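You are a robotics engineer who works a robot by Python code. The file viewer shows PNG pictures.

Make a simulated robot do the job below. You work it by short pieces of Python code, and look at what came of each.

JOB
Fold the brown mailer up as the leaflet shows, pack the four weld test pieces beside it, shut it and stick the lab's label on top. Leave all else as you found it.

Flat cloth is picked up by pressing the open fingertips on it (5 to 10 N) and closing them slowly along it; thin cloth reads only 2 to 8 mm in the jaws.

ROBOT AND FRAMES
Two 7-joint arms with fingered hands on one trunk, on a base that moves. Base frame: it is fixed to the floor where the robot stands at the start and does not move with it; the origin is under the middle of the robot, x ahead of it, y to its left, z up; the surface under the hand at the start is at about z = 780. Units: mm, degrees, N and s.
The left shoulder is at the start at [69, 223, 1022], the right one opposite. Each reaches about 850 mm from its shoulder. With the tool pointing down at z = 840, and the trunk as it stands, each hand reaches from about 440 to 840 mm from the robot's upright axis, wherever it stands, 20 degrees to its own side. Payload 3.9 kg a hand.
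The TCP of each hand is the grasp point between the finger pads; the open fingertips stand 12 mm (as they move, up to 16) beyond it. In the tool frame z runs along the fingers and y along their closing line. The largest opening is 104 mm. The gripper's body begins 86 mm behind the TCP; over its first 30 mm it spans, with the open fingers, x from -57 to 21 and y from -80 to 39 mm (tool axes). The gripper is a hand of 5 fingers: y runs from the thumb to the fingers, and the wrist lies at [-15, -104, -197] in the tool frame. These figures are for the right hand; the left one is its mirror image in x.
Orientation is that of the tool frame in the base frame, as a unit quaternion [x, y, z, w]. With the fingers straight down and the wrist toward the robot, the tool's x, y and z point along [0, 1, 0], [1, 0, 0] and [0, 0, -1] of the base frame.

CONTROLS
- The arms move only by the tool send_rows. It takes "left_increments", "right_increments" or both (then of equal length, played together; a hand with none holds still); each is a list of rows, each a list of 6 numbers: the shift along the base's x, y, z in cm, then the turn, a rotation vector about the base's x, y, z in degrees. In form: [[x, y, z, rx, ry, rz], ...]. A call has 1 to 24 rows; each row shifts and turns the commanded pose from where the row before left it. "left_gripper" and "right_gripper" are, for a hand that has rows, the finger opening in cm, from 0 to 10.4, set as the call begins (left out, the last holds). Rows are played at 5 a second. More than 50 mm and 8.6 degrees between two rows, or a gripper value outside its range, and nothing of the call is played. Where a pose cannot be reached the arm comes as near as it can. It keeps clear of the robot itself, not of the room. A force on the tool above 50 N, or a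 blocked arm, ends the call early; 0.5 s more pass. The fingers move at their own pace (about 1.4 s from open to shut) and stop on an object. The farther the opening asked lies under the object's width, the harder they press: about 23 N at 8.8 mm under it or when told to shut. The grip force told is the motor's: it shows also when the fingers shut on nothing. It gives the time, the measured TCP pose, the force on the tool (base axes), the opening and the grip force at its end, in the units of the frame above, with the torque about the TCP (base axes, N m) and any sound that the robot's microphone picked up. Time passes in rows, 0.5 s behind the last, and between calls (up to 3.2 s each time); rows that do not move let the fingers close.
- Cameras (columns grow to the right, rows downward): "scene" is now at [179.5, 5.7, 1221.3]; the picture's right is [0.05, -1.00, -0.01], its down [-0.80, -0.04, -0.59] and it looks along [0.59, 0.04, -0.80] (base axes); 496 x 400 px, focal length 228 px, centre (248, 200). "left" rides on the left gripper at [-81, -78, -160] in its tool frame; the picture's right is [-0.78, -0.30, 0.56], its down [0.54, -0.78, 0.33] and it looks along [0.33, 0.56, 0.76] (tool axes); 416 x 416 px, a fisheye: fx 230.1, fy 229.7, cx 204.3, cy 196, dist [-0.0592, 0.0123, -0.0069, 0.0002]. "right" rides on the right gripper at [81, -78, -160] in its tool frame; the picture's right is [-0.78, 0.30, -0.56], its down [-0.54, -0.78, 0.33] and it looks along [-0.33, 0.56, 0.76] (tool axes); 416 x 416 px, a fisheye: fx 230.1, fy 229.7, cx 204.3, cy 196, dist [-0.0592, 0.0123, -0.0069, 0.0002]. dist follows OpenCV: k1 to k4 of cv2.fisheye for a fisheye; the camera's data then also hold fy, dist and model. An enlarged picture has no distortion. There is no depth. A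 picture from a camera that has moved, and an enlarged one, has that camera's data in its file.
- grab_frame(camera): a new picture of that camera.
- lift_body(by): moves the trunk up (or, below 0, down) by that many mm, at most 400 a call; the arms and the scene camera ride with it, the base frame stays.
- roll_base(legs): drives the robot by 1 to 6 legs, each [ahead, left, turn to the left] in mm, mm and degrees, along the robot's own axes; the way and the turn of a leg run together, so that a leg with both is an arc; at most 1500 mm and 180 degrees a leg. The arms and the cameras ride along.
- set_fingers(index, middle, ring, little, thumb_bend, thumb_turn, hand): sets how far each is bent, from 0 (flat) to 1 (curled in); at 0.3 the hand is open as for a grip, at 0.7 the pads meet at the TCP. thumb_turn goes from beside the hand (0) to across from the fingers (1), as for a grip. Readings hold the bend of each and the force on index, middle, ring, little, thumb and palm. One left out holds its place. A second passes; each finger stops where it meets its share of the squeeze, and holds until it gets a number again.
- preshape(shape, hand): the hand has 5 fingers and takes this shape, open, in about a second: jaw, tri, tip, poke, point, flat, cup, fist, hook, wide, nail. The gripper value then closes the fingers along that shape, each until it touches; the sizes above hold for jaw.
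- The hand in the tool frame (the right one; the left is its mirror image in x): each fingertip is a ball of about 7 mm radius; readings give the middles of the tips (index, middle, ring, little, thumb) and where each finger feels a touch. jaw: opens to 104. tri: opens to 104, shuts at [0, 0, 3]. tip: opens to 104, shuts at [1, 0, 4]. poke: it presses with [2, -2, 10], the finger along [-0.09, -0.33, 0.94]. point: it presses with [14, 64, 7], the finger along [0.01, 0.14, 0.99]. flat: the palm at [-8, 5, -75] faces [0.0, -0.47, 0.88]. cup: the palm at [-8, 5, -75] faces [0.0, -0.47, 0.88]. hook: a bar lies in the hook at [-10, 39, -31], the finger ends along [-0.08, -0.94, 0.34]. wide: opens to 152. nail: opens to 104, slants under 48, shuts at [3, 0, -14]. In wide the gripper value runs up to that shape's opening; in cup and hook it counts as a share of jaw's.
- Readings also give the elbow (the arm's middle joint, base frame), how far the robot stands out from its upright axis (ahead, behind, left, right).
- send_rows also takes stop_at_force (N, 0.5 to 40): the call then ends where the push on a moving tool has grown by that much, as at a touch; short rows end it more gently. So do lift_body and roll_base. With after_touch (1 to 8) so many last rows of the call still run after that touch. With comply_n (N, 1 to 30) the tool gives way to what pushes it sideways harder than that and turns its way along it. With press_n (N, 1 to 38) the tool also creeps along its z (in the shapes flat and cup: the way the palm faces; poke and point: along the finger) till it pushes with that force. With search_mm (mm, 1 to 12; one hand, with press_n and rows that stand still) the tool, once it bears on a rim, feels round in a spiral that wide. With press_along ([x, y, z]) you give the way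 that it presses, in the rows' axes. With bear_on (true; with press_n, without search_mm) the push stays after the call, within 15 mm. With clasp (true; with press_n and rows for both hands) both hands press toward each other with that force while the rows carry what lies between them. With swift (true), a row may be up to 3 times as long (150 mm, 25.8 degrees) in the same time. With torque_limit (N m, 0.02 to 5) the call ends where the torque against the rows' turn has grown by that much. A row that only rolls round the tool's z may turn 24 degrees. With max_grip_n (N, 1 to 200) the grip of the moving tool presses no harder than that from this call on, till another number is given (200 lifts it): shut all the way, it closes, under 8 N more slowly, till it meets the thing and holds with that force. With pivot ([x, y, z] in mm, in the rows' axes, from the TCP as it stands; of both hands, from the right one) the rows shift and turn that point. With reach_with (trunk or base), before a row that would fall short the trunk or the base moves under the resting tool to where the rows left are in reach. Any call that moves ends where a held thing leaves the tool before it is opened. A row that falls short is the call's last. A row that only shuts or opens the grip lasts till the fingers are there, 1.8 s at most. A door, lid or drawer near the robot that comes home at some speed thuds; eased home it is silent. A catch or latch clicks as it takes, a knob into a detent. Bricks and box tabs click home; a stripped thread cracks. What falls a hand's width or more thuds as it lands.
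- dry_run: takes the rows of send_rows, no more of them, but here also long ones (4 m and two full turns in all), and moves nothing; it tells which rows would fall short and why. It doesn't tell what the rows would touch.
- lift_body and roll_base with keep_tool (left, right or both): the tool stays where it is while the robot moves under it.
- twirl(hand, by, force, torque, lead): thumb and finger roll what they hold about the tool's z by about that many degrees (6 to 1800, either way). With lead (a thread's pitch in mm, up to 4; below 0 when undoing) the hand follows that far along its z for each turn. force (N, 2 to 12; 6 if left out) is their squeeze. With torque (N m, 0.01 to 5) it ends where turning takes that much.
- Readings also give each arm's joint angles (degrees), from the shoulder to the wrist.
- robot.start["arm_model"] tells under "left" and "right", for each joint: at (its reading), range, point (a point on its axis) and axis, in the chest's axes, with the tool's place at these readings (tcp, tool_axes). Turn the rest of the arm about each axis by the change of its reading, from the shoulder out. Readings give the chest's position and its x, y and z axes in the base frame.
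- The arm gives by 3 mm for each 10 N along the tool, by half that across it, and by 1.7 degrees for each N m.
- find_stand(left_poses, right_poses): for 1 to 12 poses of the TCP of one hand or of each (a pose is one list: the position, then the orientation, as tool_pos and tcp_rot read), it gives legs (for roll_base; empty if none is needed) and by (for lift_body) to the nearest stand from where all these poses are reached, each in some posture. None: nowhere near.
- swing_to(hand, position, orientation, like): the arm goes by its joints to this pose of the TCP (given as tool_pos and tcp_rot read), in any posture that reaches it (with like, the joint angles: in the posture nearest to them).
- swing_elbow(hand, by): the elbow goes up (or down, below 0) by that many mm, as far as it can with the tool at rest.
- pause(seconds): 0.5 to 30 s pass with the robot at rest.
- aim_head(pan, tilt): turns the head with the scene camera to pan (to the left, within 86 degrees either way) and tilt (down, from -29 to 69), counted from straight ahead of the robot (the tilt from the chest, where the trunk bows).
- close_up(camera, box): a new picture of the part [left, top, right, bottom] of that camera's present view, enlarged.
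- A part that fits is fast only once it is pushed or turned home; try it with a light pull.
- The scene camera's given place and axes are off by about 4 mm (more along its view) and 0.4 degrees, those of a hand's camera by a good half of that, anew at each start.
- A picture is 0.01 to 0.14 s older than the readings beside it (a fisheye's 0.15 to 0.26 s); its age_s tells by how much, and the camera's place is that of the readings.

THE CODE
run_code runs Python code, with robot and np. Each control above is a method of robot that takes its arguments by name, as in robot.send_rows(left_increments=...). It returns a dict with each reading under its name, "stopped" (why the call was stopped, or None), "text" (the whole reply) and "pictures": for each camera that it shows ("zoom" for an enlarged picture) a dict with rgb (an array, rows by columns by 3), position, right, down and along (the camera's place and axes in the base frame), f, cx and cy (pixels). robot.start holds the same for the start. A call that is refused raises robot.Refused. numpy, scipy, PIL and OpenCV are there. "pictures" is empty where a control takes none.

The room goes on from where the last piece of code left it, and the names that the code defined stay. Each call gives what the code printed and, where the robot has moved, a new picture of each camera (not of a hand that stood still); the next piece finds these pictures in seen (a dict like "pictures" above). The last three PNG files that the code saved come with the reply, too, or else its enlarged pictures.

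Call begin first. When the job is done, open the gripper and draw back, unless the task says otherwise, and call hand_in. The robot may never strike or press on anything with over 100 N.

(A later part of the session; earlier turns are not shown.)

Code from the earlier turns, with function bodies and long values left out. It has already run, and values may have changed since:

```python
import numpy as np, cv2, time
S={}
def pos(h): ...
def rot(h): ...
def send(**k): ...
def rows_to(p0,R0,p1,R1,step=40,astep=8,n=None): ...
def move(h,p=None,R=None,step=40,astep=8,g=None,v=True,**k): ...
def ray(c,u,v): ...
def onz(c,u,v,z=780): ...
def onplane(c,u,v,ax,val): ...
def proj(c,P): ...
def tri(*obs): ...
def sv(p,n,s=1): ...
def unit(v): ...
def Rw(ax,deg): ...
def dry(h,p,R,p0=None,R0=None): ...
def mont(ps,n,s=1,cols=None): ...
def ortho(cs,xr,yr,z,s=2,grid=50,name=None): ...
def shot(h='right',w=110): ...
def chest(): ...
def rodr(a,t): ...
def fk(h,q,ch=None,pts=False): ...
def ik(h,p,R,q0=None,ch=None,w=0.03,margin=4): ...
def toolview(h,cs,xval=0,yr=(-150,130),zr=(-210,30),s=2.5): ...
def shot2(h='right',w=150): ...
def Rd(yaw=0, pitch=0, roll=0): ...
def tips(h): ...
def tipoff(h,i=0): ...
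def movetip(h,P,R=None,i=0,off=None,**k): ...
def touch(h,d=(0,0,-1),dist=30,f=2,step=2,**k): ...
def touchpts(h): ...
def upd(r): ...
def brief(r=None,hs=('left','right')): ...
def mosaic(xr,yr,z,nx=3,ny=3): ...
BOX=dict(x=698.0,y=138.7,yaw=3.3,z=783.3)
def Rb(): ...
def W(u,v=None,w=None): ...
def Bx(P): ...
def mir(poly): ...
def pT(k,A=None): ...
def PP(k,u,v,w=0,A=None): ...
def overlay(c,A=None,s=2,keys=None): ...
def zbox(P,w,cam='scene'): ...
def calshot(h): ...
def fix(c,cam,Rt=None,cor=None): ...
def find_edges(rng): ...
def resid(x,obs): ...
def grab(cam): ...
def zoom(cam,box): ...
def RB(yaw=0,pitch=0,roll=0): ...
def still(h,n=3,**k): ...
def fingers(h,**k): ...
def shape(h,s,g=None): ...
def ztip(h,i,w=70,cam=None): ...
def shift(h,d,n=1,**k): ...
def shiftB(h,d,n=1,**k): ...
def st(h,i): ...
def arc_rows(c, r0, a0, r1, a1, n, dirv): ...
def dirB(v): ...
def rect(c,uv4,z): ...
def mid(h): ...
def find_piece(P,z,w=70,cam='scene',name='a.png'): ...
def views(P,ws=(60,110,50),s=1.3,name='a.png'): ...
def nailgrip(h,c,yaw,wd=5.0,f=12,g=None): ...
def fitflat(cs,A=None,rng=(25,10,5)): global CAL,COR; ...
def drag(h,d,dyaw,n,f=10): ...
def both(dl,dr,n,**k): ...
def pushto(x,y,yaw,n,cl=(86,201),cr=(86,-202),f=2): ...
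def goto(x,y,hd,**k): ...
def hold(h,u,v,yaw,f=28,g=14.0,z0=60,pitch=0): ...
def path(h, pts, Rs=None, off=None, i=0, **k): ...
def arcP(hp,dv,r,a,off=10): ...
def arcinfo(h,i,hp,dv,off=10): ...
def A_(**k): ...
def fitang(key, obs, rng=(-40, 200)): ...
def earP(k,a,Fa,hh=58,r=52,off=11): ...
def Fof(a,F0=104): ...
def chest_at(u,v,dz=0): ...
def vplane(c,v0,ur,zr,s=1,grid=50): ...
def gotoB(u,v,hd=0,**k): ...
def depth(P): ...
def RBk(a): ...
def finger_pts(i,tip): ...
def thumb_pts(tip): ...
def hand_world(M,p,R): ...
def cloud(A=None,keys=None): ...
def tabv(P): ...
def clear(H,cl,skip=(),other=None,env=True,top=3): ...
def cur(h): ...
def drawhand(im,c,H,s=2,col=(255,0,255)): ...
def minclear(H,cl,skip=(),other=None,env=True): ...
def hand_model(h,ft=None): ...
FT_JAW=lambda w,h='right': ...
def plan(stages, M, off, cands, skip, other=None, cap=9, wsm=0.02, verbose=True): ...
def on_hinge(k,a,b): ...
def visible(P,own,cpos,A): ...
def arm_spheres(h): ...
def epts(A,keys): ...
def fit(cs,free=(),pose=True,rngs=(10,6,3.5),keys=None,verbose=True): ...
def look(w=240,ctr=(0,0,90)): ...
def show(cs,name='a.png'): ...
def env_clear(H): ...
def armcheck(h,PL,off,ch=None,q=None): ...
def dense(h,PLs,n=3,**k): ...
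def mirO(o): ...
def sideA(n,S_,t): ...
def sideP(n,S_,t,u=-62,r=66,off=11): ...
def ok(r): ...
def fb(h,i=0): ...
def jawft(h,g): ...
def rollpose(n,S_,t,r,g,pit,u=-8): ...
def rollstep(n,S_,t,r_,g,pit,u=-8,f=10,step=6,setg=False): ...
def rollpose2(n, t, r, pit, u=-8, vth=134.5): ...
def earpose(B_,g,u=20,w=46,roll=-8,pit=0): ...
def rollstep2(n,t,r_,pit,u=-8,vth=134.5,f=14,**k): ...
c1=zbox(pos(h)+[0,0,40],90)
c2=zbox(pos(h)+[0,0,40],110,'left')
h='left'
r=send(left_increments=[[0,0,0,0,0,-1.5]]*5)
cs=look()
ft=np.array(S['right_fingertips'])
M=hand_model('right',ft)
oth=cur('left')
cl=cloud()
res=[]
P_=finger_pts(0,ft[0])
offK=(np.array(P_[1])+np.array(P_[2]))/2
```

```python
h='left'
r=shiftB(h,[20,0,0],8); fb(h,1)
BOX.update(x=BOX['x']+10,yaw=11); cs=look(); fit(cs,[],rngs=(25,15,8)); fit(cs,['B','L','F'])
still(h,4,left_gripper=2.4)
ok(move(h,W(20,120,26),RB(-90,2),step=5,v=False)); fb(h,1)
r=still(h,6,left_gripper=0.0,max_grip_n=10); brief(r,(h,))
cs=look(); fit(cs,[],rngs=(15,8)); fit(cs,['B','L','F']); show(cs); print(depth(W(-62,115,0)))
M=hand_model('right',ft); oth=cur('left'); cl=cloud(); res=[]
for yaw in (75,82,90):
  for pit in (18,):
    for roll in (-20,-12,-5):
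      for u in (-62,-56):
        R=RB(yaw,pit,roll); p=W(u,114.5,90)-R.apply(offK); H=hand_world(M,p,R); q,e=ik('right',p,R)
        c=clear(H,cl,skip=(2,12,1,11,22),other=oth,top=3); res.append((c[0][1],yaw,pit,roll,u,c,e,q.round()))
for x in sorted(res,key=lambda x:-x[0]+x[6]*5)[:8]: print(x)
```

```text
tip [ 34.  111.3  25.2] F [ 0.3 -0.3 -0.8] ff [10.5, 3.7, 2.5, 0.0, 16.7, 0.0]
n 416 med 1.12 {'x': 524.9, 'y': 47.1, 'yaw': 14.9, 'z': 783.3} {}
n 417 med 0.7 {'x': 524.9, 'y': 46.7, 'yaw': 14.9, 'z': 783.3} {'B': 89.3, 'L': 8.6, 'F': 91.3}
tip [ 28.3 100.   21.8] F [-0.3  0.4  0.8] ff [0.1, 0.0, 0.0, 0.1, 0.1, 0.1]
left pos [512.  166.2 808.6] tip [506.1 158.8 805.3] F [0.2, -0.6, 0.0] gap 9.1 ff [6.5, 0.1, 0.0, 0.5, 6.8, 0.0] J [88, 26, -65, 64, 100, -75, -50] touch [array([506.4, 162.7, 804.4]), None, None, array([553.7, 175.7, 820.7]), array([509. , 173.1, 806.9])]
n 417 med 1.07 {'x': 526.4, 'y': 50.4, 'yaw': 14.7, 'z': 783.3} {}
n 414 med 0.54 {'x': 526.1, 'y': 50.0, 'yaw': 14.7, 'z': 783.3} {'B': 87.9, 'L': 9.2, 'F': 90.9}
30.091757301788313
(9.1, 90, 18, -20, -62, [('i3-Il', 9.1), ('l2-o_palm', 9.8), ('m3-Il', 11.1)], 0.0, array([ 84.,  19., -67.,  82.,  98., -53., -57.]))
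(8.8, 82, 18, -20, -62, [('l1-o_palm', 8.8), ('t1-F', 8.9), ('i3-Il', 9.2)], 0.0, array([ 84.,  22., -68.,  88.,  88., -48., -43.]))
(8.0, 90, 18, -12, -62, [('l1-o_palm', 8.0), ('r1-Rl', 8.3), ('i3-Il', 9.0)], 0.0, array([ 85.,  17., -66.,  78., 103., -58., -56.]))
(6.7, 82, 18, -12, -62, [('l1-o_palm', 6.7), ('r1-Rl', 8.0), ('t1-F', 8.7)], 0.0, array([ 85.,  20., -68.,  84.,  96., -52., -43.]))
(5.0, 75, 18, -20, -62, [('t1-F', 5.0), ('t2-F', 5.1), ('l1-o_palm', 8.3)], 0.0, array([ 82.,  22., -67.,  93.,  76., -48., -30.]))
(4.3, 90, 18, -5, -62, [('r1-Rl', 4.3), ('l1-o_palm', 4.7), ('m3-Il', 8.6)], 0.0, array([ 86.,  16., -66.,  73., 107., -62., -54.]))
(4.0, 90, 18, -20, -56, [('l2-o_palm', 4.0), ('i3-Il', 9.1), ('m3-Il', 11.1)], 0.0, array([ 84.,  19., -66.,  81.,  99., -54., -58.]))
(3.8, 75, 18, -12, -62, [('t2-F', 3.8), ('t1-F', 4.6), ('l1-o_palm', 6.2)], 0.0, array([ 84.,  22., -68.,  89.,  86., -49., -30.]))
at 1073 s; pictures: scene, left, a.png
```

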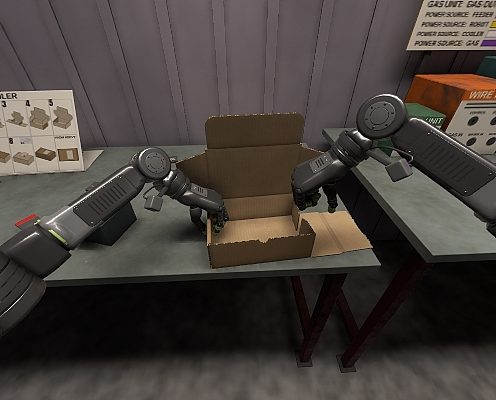

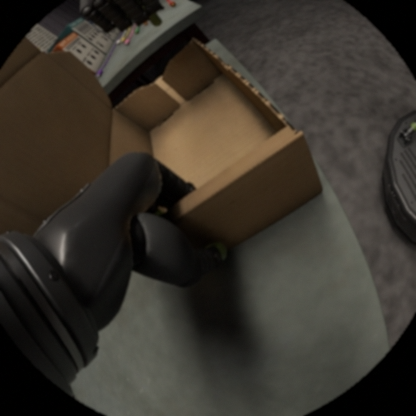

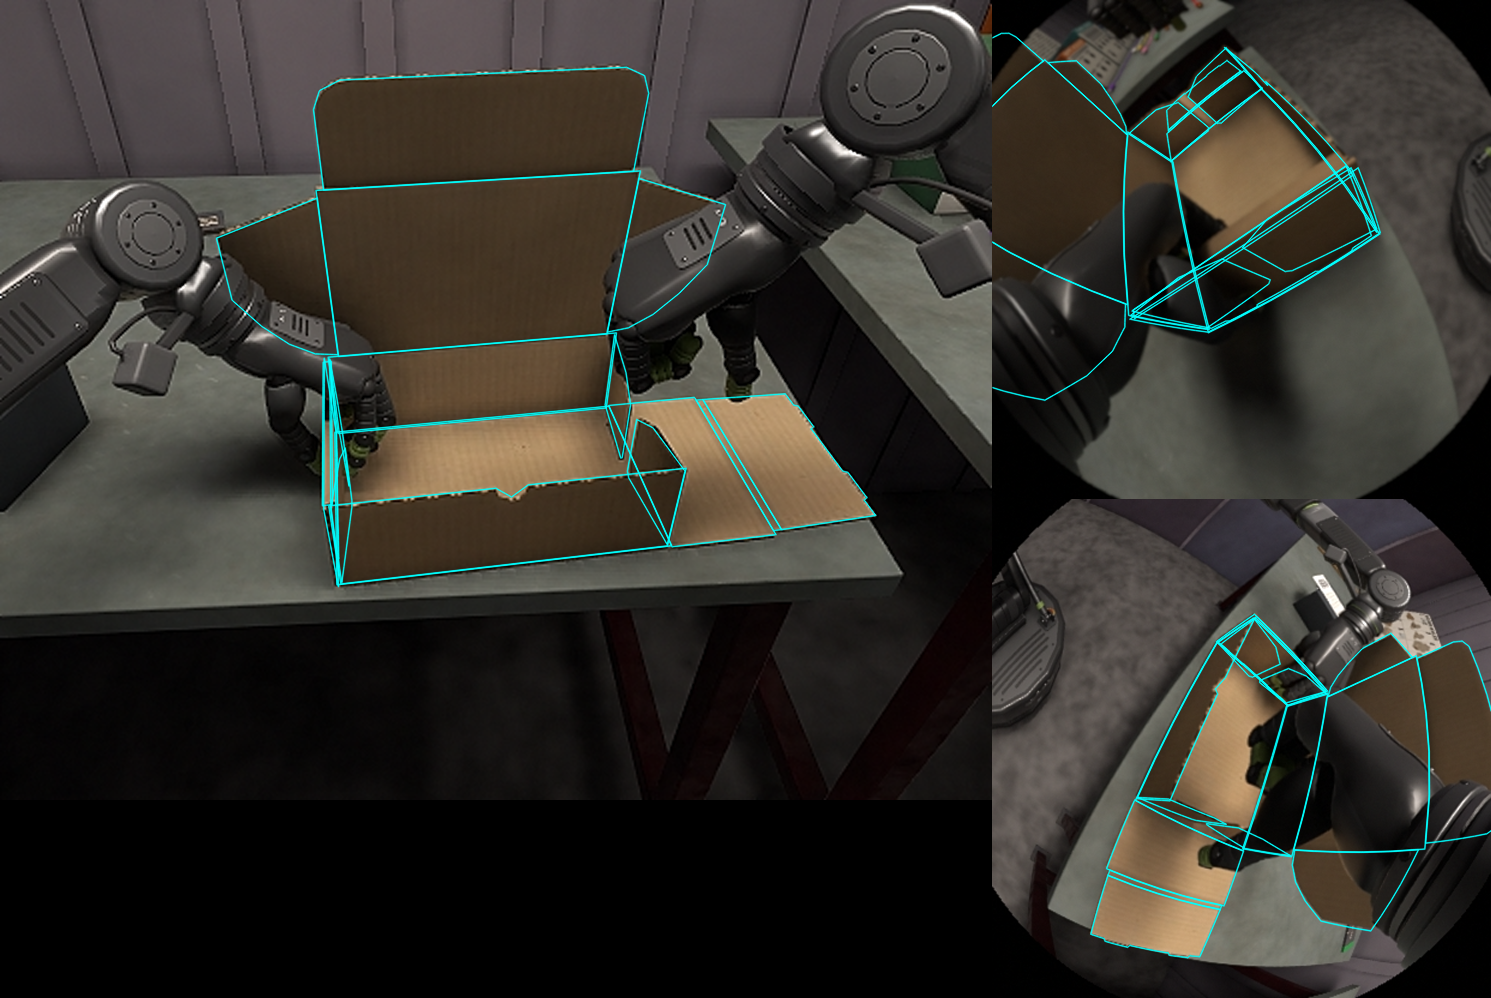

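```python
h='right'; R=RB(86,18,-19); oth=cur('left')
wp=[(-58,-20,155),(-60,50,130),(-61,70,100),(-61,114.5,98)]
for w_ in wp: print(clear(hand_world(M,W(*w_)-R.apply(offK),R),cl,other=oth,top=3))
for w_ in wp: 
    r=movetip(h,W(*w_),R,off=offK,step=15,v=False,stop_at_force=4); ok(r)
brief(None)
c1=zbox(W(-60,118,88),60); c3=zbox(W(-60,118,88),90,'left'); c2=zbox(W(-60,118,80),70,'right')
mont([c1,c2,c3],'a.png',s=1.3)
```

```text
[('t3-table', 99.4), ('m1-o_palm', 100.9), ('wrist-neigh', 190.1)]
[('r1-o_palm', 39.4), ('t3-table', 74.4), ('wrist-neigh', 226.1)]
[('l1-o_palm', 13.8), ('i2-F', 16.7), ('i3-F', 17.2)]
[('l1-o_palm', 7.4), ('i2-Rl', 8.5), ('i1-Rl', 9.7)]
left pos [512.6 167.7 808.6] tip [506.7 160.3 805.3] F [0.5, 0.6, 0.5] gap 7.4 ff [6.3, 0.2, 0.0, 1.0, 7.8, 0.0] J [88, 26, -65, 64, 100, -75, -50] touch [array([506. , 163.7, 804.9]), None, None, array([552.4, 176.5, 821.5]), array([510.1, 174.9, 805.1])]
right pos [455.8 152.9 850.7] tip [440.9 123.1 893. ] F [0.4, 0.2, -0.8] gap 55.9 ff [0.0, 0.1, 0.1, 0.0, 0.0, 0.0] J [87, 22, -70, 86, 97, -50, -50] touch None
at 1086 s; pictures: scene, right, a.png
```

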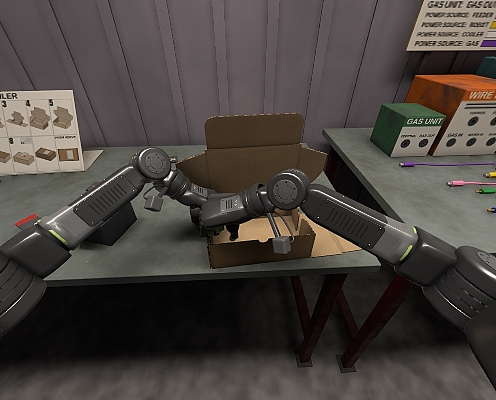

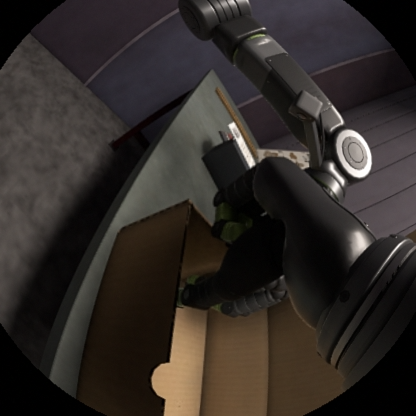

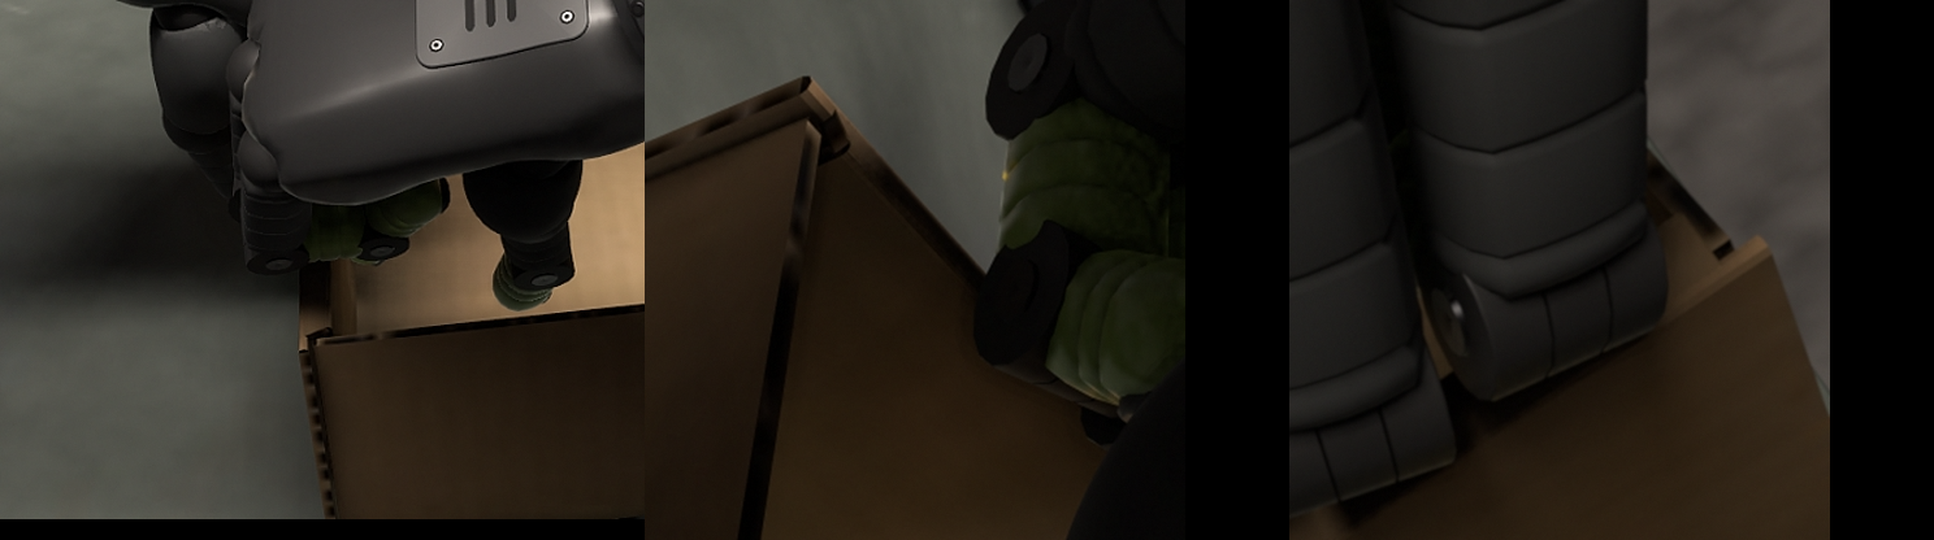

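```python
h='right'
def tp(h): return [None if t is None else Bx(t).round(1).tolist() for t in touchpts(h)]
r=touch(h,dist=14,f=2,step=1); print(tp(h),S['right_force'],Bx(pos(h)+rot(h).apply(offK)).round(1))
for k in range(12):
    r=shiftB(h,[0,0,-1.5],2); brief(r,()); print(tp(h)[:2],Rb().inv().apply(S['right_force']).round(1),S['right_finger forces'],Bx(pos(h)+rot(h).apply(offK)).round(1),S['left_finger_gap'])
    if S['right_force'][2]>33 or 'click' in r['text']: break
fb('left',1)
c1=zbox(W(-74,118,80),25); c2=zbox(W(-74,118,78),40,'right'); c3=zbox(W(-64,118,82),60,'left')
mont([c1,c2,c3],'a.png',s=1.3)
```

```text
[[-62.2, 116.6, 82.4], None, None, None, None] [1.2, -0.3, 2.5] [-61.7 112.8  90.4]
[[-62.1, 116.2, 82.5], None] [0.5 0.7 3.1] [3.1, 0.0, 0.0, 0.0, 0.0, 0.0] [-61.7 112.7  90.9] 5.6
[[-62.2, 117.8, 84.5], None] [1.  0.5 6.2] [6.7, 0.0, 0.1, 0.1, 0.0, 0.0] [-61.  113.   91.5] 5.5
[[-62.3, 117.9, 83.7], None] [-0.1 -0.1  9.8] [10.0, 0.0, 0.0, 0.1, 0.0, 0.0] [-61.  113.1  91.3] 5.5
[[-62.4, 117.4, 82.8], None] [0.7 1.  9.2] [9.9, 0.1, 0.1, 0.0, 0.0, 0.0] [-61.8 113.4  90. ] 6.4
[[-62.4, 120.4, 83.8], None] [-2.8 -2.1 12.8] [12.9, 0.1, 0.0, 0.0, 0.0, 0.0] [-61.2 113.8  90.5] 6.1
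[[-62.0, 121.4, 83.5], None] [-1.  -2.9 13.7] [14.3, 0.0, 0.0, 0.1, 0.0, 0.0] [-61.5 114.   90.3] 5.9
[[-61.4, 117.5, 82.3], None] [-0.9 -2.1 17.2] [16.9, 0.0, 0.1, 0.1, 0.0, 0.0] [-60.4 114.   89.4] 4.5
[[-60.5, 118.7, 83.4], None] [ 0.9  5.8 18.2] [19.1, 0.0, 0.0, 0.1, 0.1, 0.0] [-60.4 117.3  89.2] 4.8
[[-62.4, 119.2, 82.2], None] [ 1.8 -2.1 20.1] [19.4, 0.0, 0.0, 0.1, 0.1, 0.1] [-61.4 113.3  90. ] 4.8
[[-62.0, 122.3, 83.9], None] [ 1.2 -2.1 24.9] [23.8, 0.0, 0.0, 0.0, 0.0, 0.0] [-61.7 113.7  89.8] 4.8
[[-62.1, 119.7, 82.8], None] [ 0.3 -2.6 24.7] [25.1, 0.1, 0.1, 0.1, 0.0, 0.1] [-60.8 113.1  89.4] 4.4
[[-62.8, 117.7, 84.2], None] [-0.8  1.4 28.4] [29.3, 0.0, 0.0, 0.0, 0.0, 0.1] [-61.5 115.6  89.8] 4.4
tip [ 27.2 110.8  24.5] F [ 0.7 -1.3 -0.1] ff [7.1, 0.5, 0.0, 1.8, 8.1, 0.1]
at 1099 s; pictures: scene, right, a.png
```

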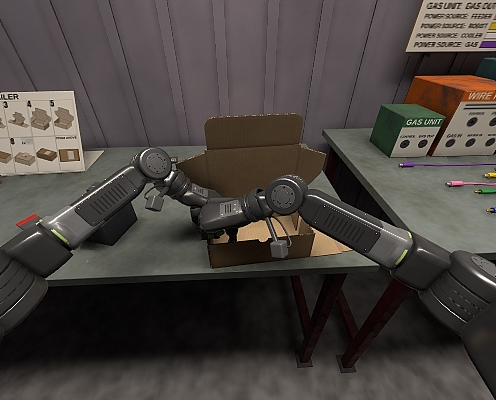

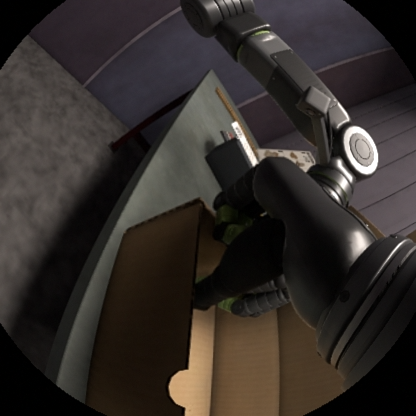

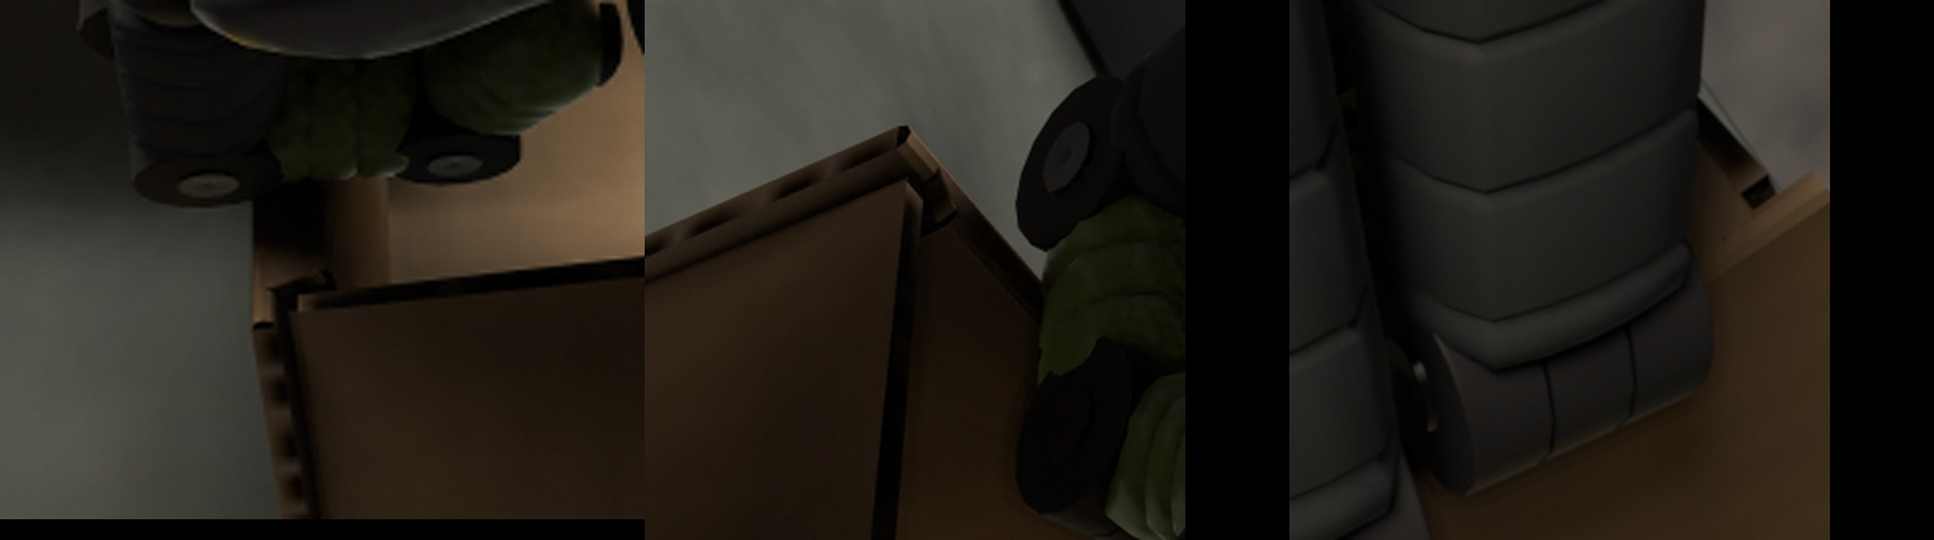

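```python
print([k for k in S if not k.startswith('stopped')])
print(r['text'][-900:])
import glob,os
print(sorted([f for f in os.listdir('.') if not f[0].isdigit()])[:60])
```

```text
['taken', 'clock', 'left_tool_pos', 'left_tcp_rot', 'left_force', 'left_mean force', 'left_ft_torque', 'left_finger_gap', 'left_gripper_force', 'left_shape', 'left_bend', 'left_finger forces', 'left_fingertips', 'left_joint angles', 'left_elbow', 'right_tool_pos', 'right_tcp_rot', 'right_force', 'right_mean force', 'right_ft_torque', 'right_finger_gap', 'right_gripper_force', 'right_shape', 'right_bend', 'right_finger forces', 'right_fingertips', 'right_joint angles', 'right_elbow', 'trunk travel left (down, up)', 'robot x, y, heading', 'stands out', 'chest position', 'chest axes', 'head pan, tilt', "left joints allow a turn about the tool's z of", "right joints allow a turn about the tool's z of", 'right hand out of reach, approached as far as the arm can', 'left_still pressing with', 'right_still pressing with', 'left hand out of reach, approached as far as the arm can', 'left_touch', 'right_touch']
cp_rot: [-0.114, 0.967, 0.173, 0.147]
right_force: [-1.1, 1.2, 28.4]
right_ft_torque: [-0.27, 0.52, 0.0]
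right_finger_gap: 55.6
right_gripper_force: 14.6
right_shape: fingers
right_bend: [0.98, 0.97, 0.97, 0.97, 0.34, 1.0]
right_finger forces: [29.3, 0.0, 0.0, 0.0, 0.0, 0.1]
right_fingertips: [[6.6, -12.8, -54.7], [-10.0, -10.5, -54.1], [-24.0, -12.8, -58.2], [-34.8, -12.0, -63.3], [-0.8, -52.5, 3.2]]
right_touch: [[9.7, 5.9, -31.4], -, -, -, -]
right_joint angles: [85.1, 21.1, -69.4, 84.9, 96.5, -49.1, -50.6]
right_elbow: [311.8, -274.1, 934.7]
right joints allow a turn about the tool's z of: [150.0, -130.0]
trunk travel left (down, up): [-147.0, 245.0]
robot x, y, heading: [-98.5, -6.5, 7.1]
stands out: [692.0, 433.0, 426.0, 399.0]
chest position: [-67.8, 4.3, 1025.9]
chest axes: [[0.9691, 0.126, -0.212], [-0.129, 0.9916, -0.0003], [0.2102, 0.0276, 0.9773]]
head pan, tilt: [-0.1, 25.0]
['.link', '.mark', '.new', '.shown', 'a.png', 'b.png', 'c.png', 'now.json', 'pics', 'printed.txt']
at 1099 s; pictures: none, as the robot has not moved
```

```python
h='right'
ok(shiftB(h,[0,0,26],8)); ok(movetip(h,W(-61,60,125),rot(h),off=offK,v=False)); ok(movetip(h,W(-55,-60,170),RB(86,10,-10),off=offK,v=False))
shape(h,'jaw',4.0)
ok(move(h,W(-25,-150,125),RB(75,-12,-5),v=False)); brief(None); print(clear(cur(h),cloud()))
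cs=look(); fit(cs,[],rngs=(15,8)); fit(cs,['B','L','F','EFr','EBr'])
c1=zbox(W(-42,-118,0),36,'right'); c2=zbox(W(42,-118,0),36,'right'); c3=zbox(W(-42,-292,0),50,'right'); c4=zbox(W(42,-118,0),50,'left'); c5=zbox(W(42,-118,0),40); c6=zbox(W(-42,-292,0),40)
mont([c1,c2,c3,c4,c5,c6],'a.png',s=1.3,cols=3)
```

```text
left pos [512.5 167.1 808.7] tip [508.5 161.  804.7] F [-0.3, -0.3, 0.3] gap 4.2 ff [7.7, 0.2, 0.0, 1.2, 9.5, 0.0] J [88, 26, -65, 64, 100, -75, -50] touch [array([506.1, 165.2, 804.7]), array([523.3, 169.4, 806.4]), None, array([552.8, 178.1, 821.2]), array([510.9, 175.1, 804.9])]
right pos [ 539.9 -101.7  905. ] tip [534.  -76.3 895.2] F [0.1, 0.8, -0.2] gap 41.1 ff [0.1, 0.1, 0.0, 0.0, 0.1, 0.1] J [104, 33, -73, 67, 100, -87, -48] touch None
[('i3-table', 107.7), ('t3-neigh', 156.7), ('m1-disp', 431.3)]
n 419 med 1.25 {'x': 525.6, 'y': 51.4, 'yaw': 15.1, 'z': 783.3} {}
n 419 med 0.87 {'x': 525.7, 'y': 51.9, 'yaw': 15.1, 'z': 783.3} {'B': 89.5, 'L': 7.0, 'F': 91.2, 'EFr': 93.5, 'EBr': 95.7}
at 1109 s; pictures: scene, right, a.png
```

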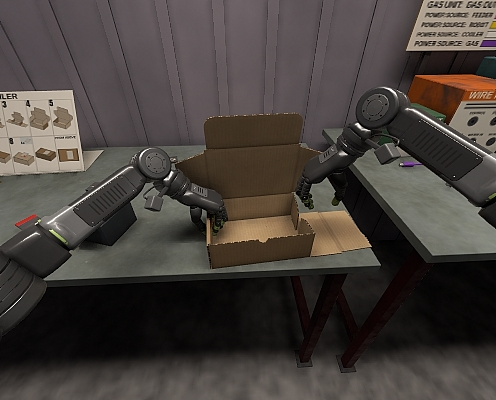

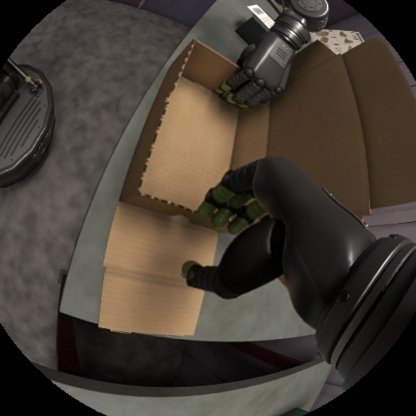

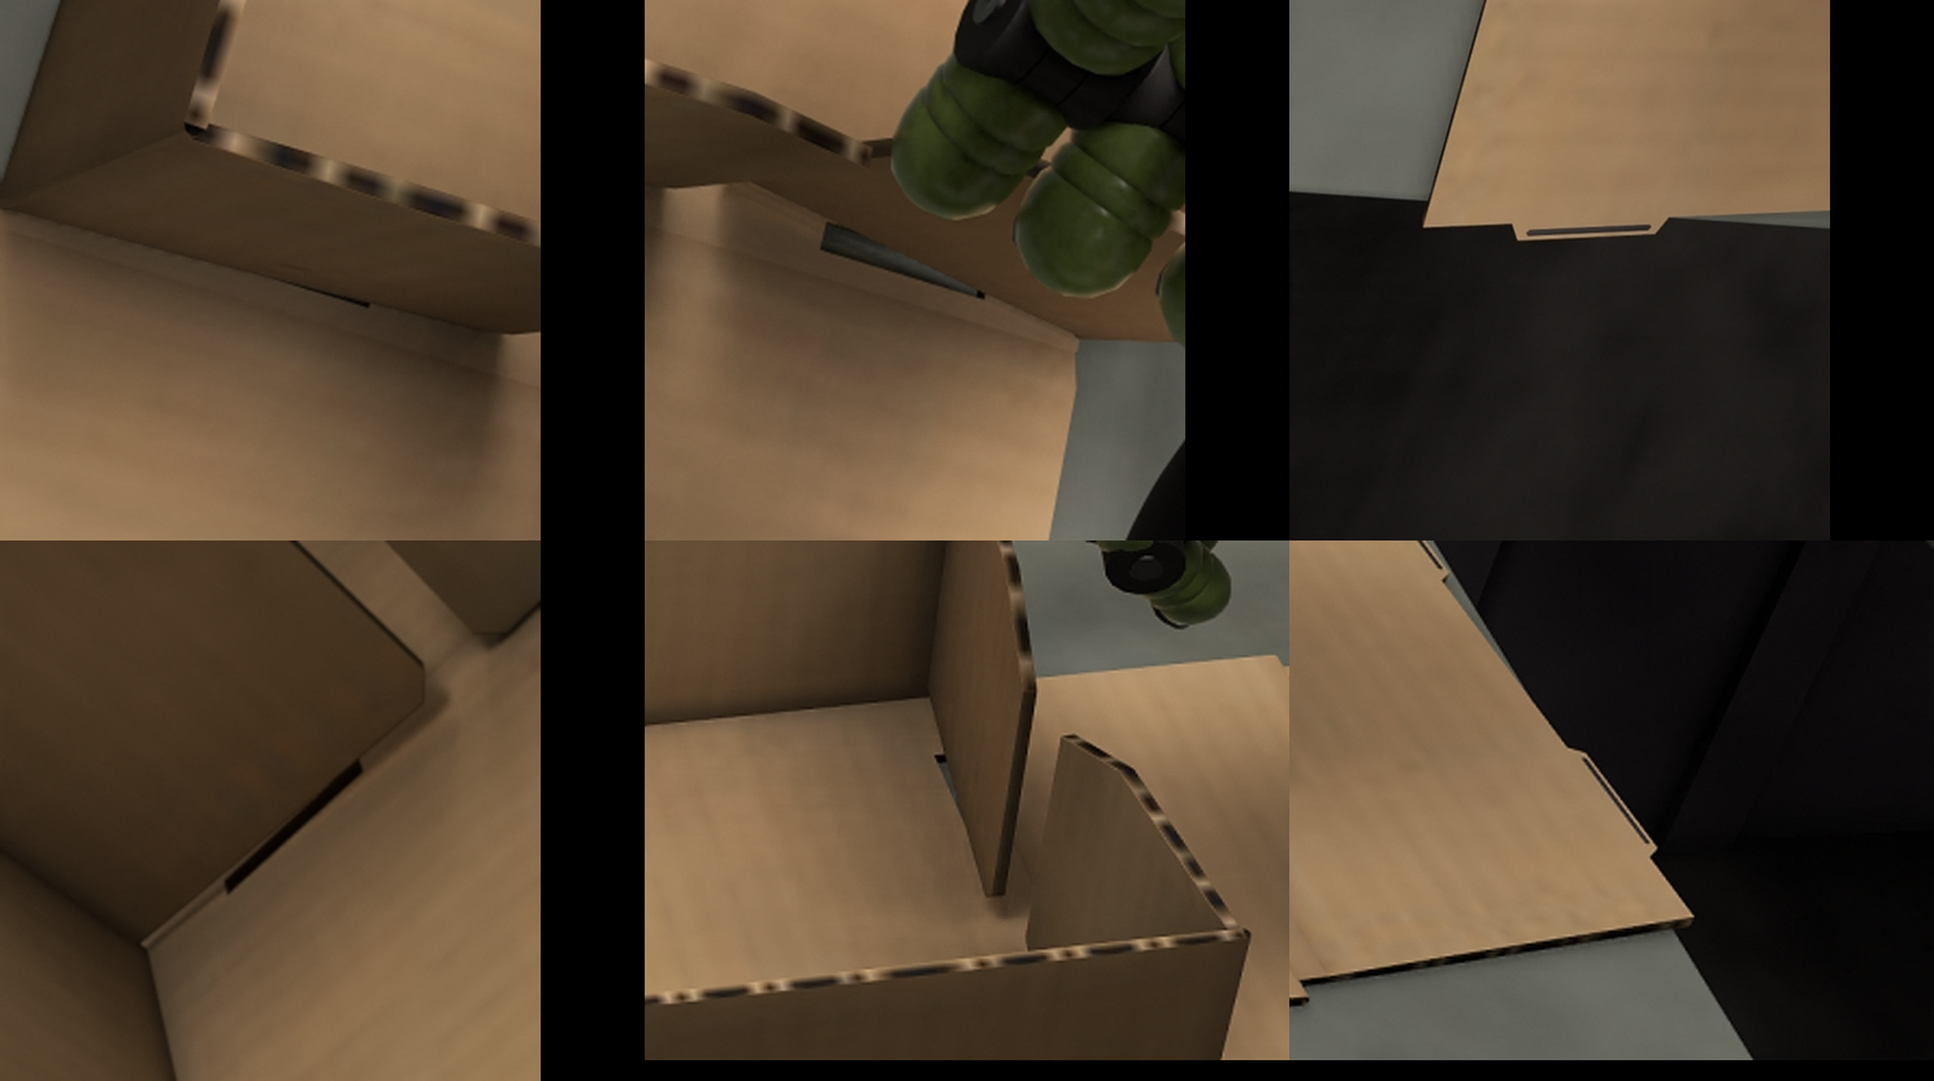

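```python
h='right'
ok(move(h,W(5,-75,95),RB(80,-5,-12),v=False)); print(clear(cur(h),cloud(),other=cur('left')))
def tabpics(n='l',cam='right'):
    s=1 if n=='l' else -1
    return [zbox(W(-42,s*117,3),30,cam),zbox(W(42,s*117,3),30,cam),zbox(W(-74,s*118,80),25)]
A1=tabpics(); print(Bx(A1[0]['position']))
r=still('left',6,left_gripper=5.0,max_grip_n=200); brief(r,('left',)); r=upd(robot.pause(seconds=3)); brief(r,())
A2=tabpics(); mont(A1+A2,'a.png',s=1.3,cols=3)
```

```text
[('l1-L', 15.0), ('l2-L', 15.9), ('l3-L', 16.5)]
[-115.51320853 -114.20670013  238.69016058]
left pos [512.7 167.4 808.4] tip [515.2 134.5 806.3] F [-0.4, 0.0, -0.3] gap 47.5 ff [0.0, 0.0, 0.0, 0.1, 0.0, 0.1] J [88, 26, -65, 64, 100, -75, -50] touch None
at 1115 s; pictures: scene, right, left, a.png
```

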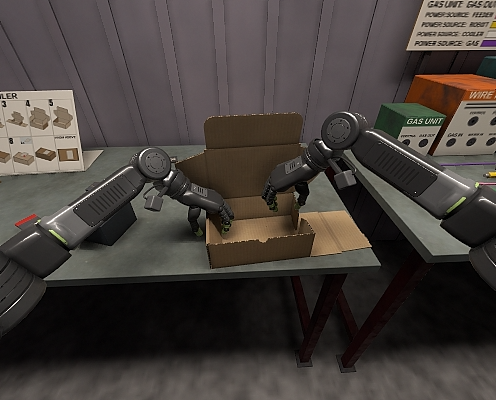

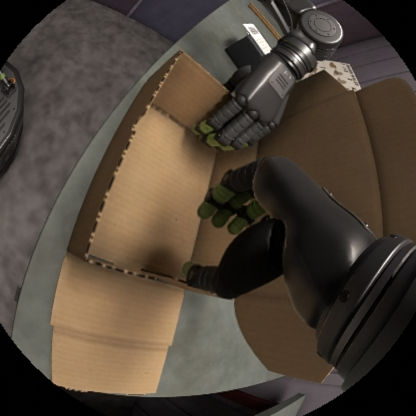

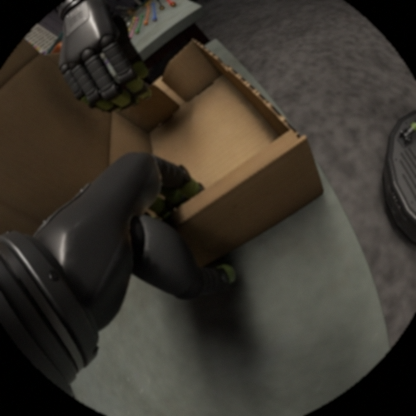

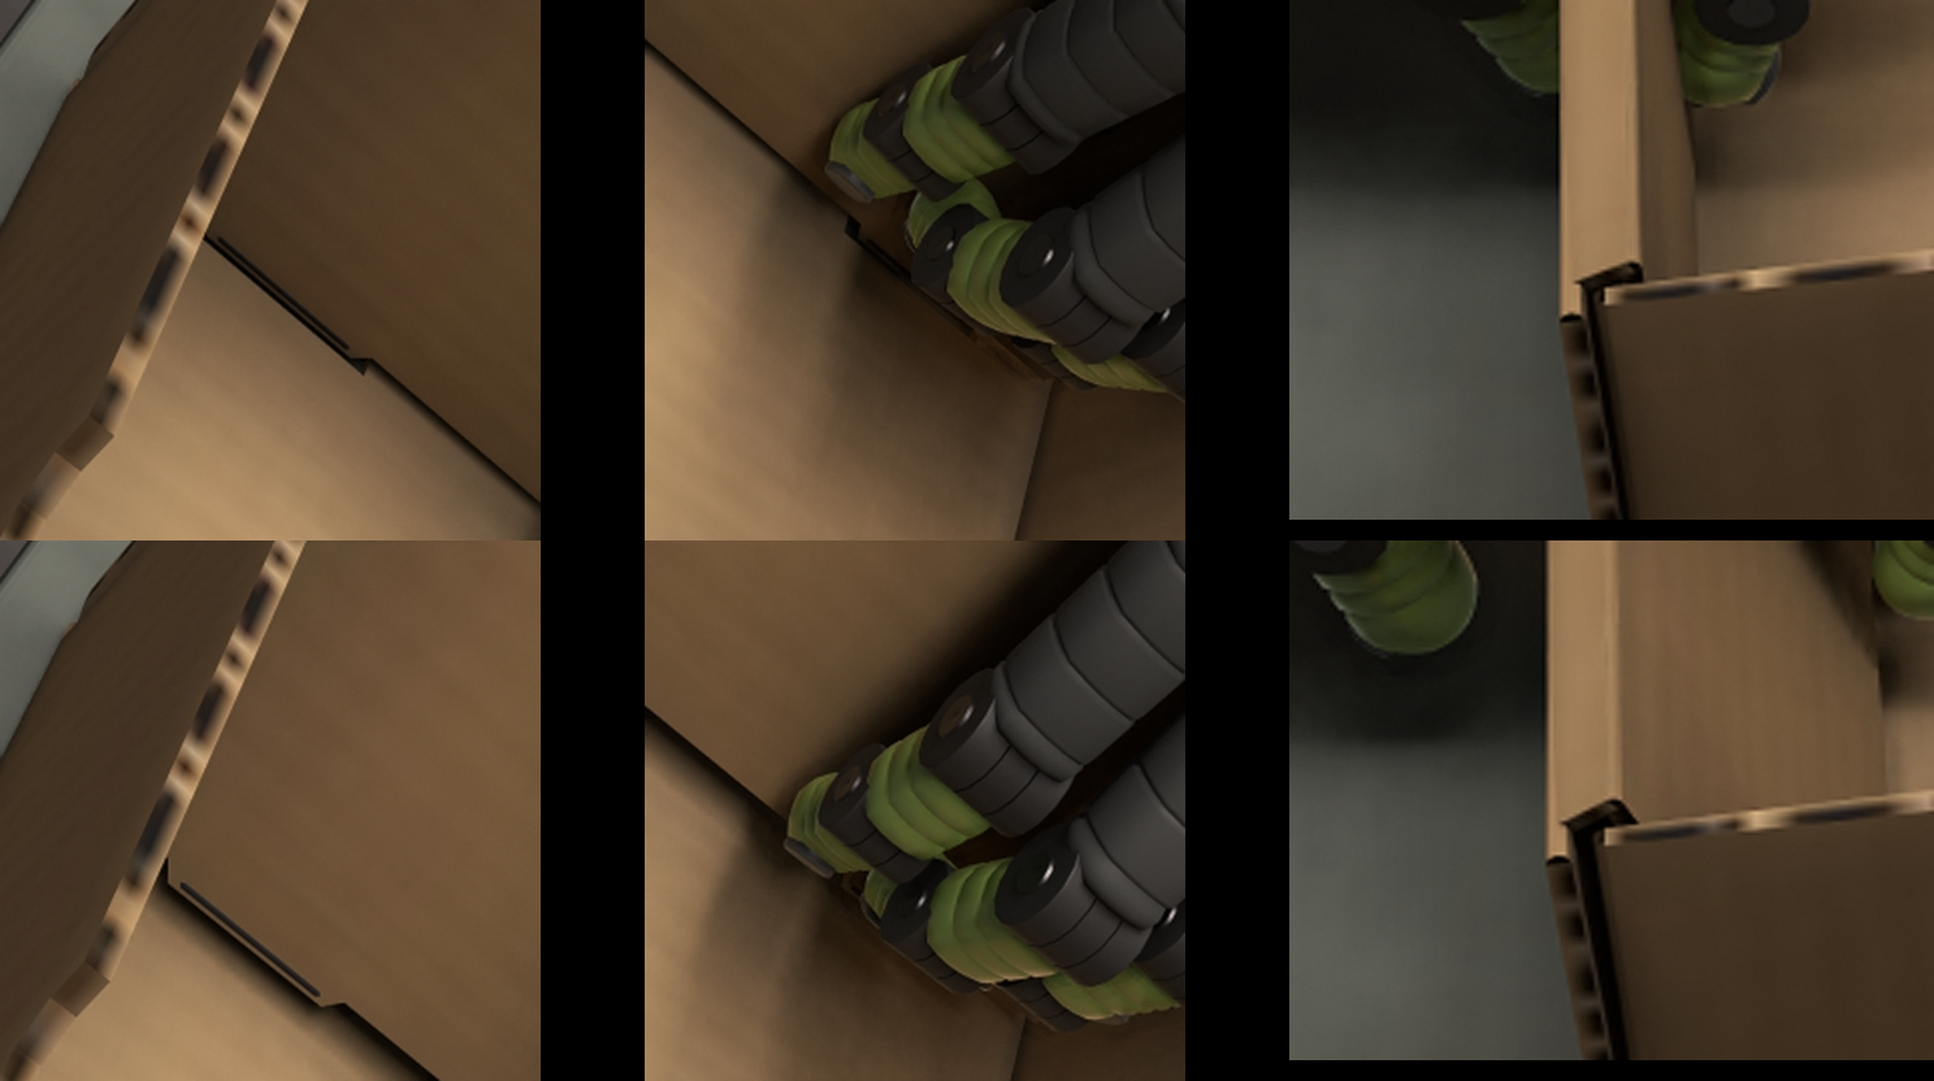

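```python
h='right'
ok(movetip(h,W(-55,-60,170),RB(86,15,-15),off=offK,v=False)); still(h,5,right_gripper=9.0)
for _ in range(4): fingers('right',index=.97,middle=.97,ring=.97,little=.97)
ft=np.array(S['right_fingertips']); M=hand_model('right',ft); print(ft)
fit(look(),['B','L','F'])
R=RB(86,22,-19); oth=cur('left'); cl=cloud(A_(Rl=64,Il=100))
wp=[(-58,-20,160),(-62,50,130),(-63,75,102),(-63,118,100)]
for w_ in wp+[(-63,118,90)]: print(clear(hand_world(M,W(*w_)-R.apply(offK),R),cl,other=oth,top=4))
```

```text
[[  6.2  -8.6 -53.5]
 [-10.4 -10.3 -53.1]
 [-23.8 -13.2 -57.9]
 [-32.1 -19.4 -46.5]
 [  0.4 -53.7   3.1]]
n 406 med 0.67 {'x': 526.2, 'y': 52.3, 'yaw': 15.2, 'z': 783.3} {'B': 89.0, 'L': 7.9, 'F': 90.8}
[('t3-table', 101.0), ('m1-o_palm', 102.8), ('wrist-neigh', 181.9), ('m1-disp', 343.6)]
[('r1-o_palm', 41.1), ('t3-table', 71.0), ('wrist-neigh', 215.0), ('m1-disp', 270.2)]
[('l1-o_palm', 13.8), ('t2-F', 15.8), ('i2-F', 16.4), ('i3-F', 16.9)]
[('i2-Rl', 7.3), ('i2-Il', 7.8), ('i3-Il', 10.2), ('l1-o_palm', 11.3)]
[('i2-Il', -2.3), ('i2-Rl', -1.5), ('m2-Rl', 2.3), ('m2-Il', 3.0)]
at 1124 s; pictures: scene, right, 1475_zoom.png
```

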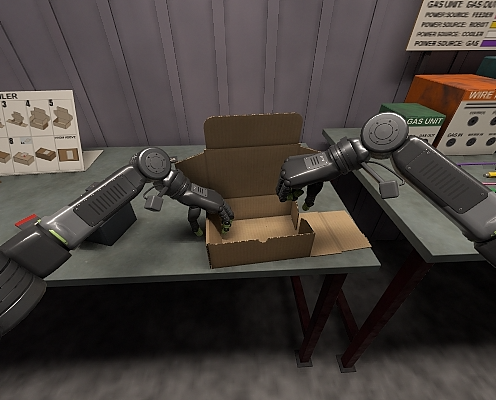

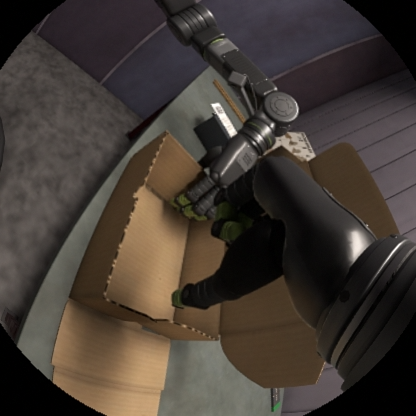

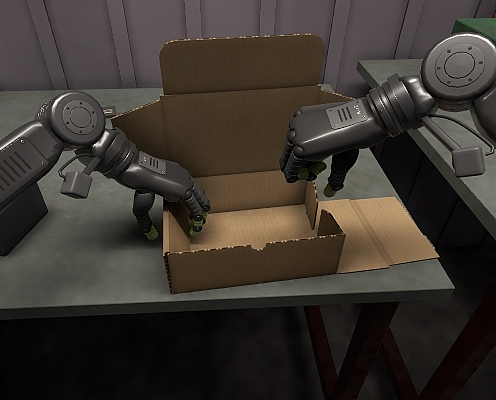

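```python
for w_ in wp: ok(movetip(h,W(*w_),R,off=offK,step=20,v=False))
r=touch(h,dist=16,f=2,step=1); print(tp(h),S['right_force'],Bx(pos(h)+rot(h).apply(offK)).round(1))
ims=[]
for k in range(8):
    r=shiftB(h,[0,0,-2.5],3); brief(r,()); print(tp(h)[:2],Rb().inv().apply(S['right_force']).round(1),S['right_finger forces'],Bx(pos(h)+rot(h).apply(offK)).round(1))
    if k in(1,4,7): ims+=[zbox(W(-74,112,70),32),zbox(W(-20,108,5),70,'right')]
    if S['right_force'][2]>33 or 'click' in r['text']: break
mont(ims[0::2]+ims[1::2],'a.png',s=1.3,cols=len(ims)//2)
```

```text
[[-63.2, 116.8, 84.0], None, None, None, None] [-0.1, -1.5, 0.9] [-63.3 116.1  91.9]
[[-64.5, 120.1, 83.3], None] [-0.7 -1.5  5.6] [5.5, 0.0, 0.0, 0.0, 0.1, 0.1] [-63.6 115.6  91.5]
[[-64.7, 122.7, 83.7], None] [-0.3 -1.3  8.9] [8.9, 0.1, 0.0, 0.1, 0.0, 0.0] [-64.1 114.9  91.2]
[[-63.4, 119.0, 83.1], None] [ 0.2 -1.7  8.6] [9.0, 0.0, 0.0, 0.1, 0.0, 0.1] [-62.5 115.7  88.6]
[[-64.1, 119.1, 81.3], None] [-0.7 -2.5 11.4] [11.9, 0.0, 0.1, 0.1, 0.0, 0.0] [-62.4 116.   88.1]
[[-64.6, 116.1, 82.0], None] [-0.8 -1.5 14.8] [15.7, 0.0, 0.0, 0.1, 0.0, 0.1] [-62.8 114.5  88.2]
[[-64.2, 118.8, 83.1], None] [-1.2 -2.4 18.9] [19.2, 0.1, 0.0, 0.0, 0.0, 0.1] [-63.  117.7  88.6]
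[[-64.9, 119.6, 82.4], None] [-2.2 -0.8 21.8] [22.1, 0.1, 0.0, 0.0, 0.0, 0.0] [-63.  117.6  88.5]
[[-64.9, 119.0, 82.3], None] [-0.3 -3.1 23.7] [24.0, 0.1, 0.1, 0.0, 0.1, 0.1] [-63.9 116.3  88.7]
at 1143 s; pictures: scene, right, a.png
```

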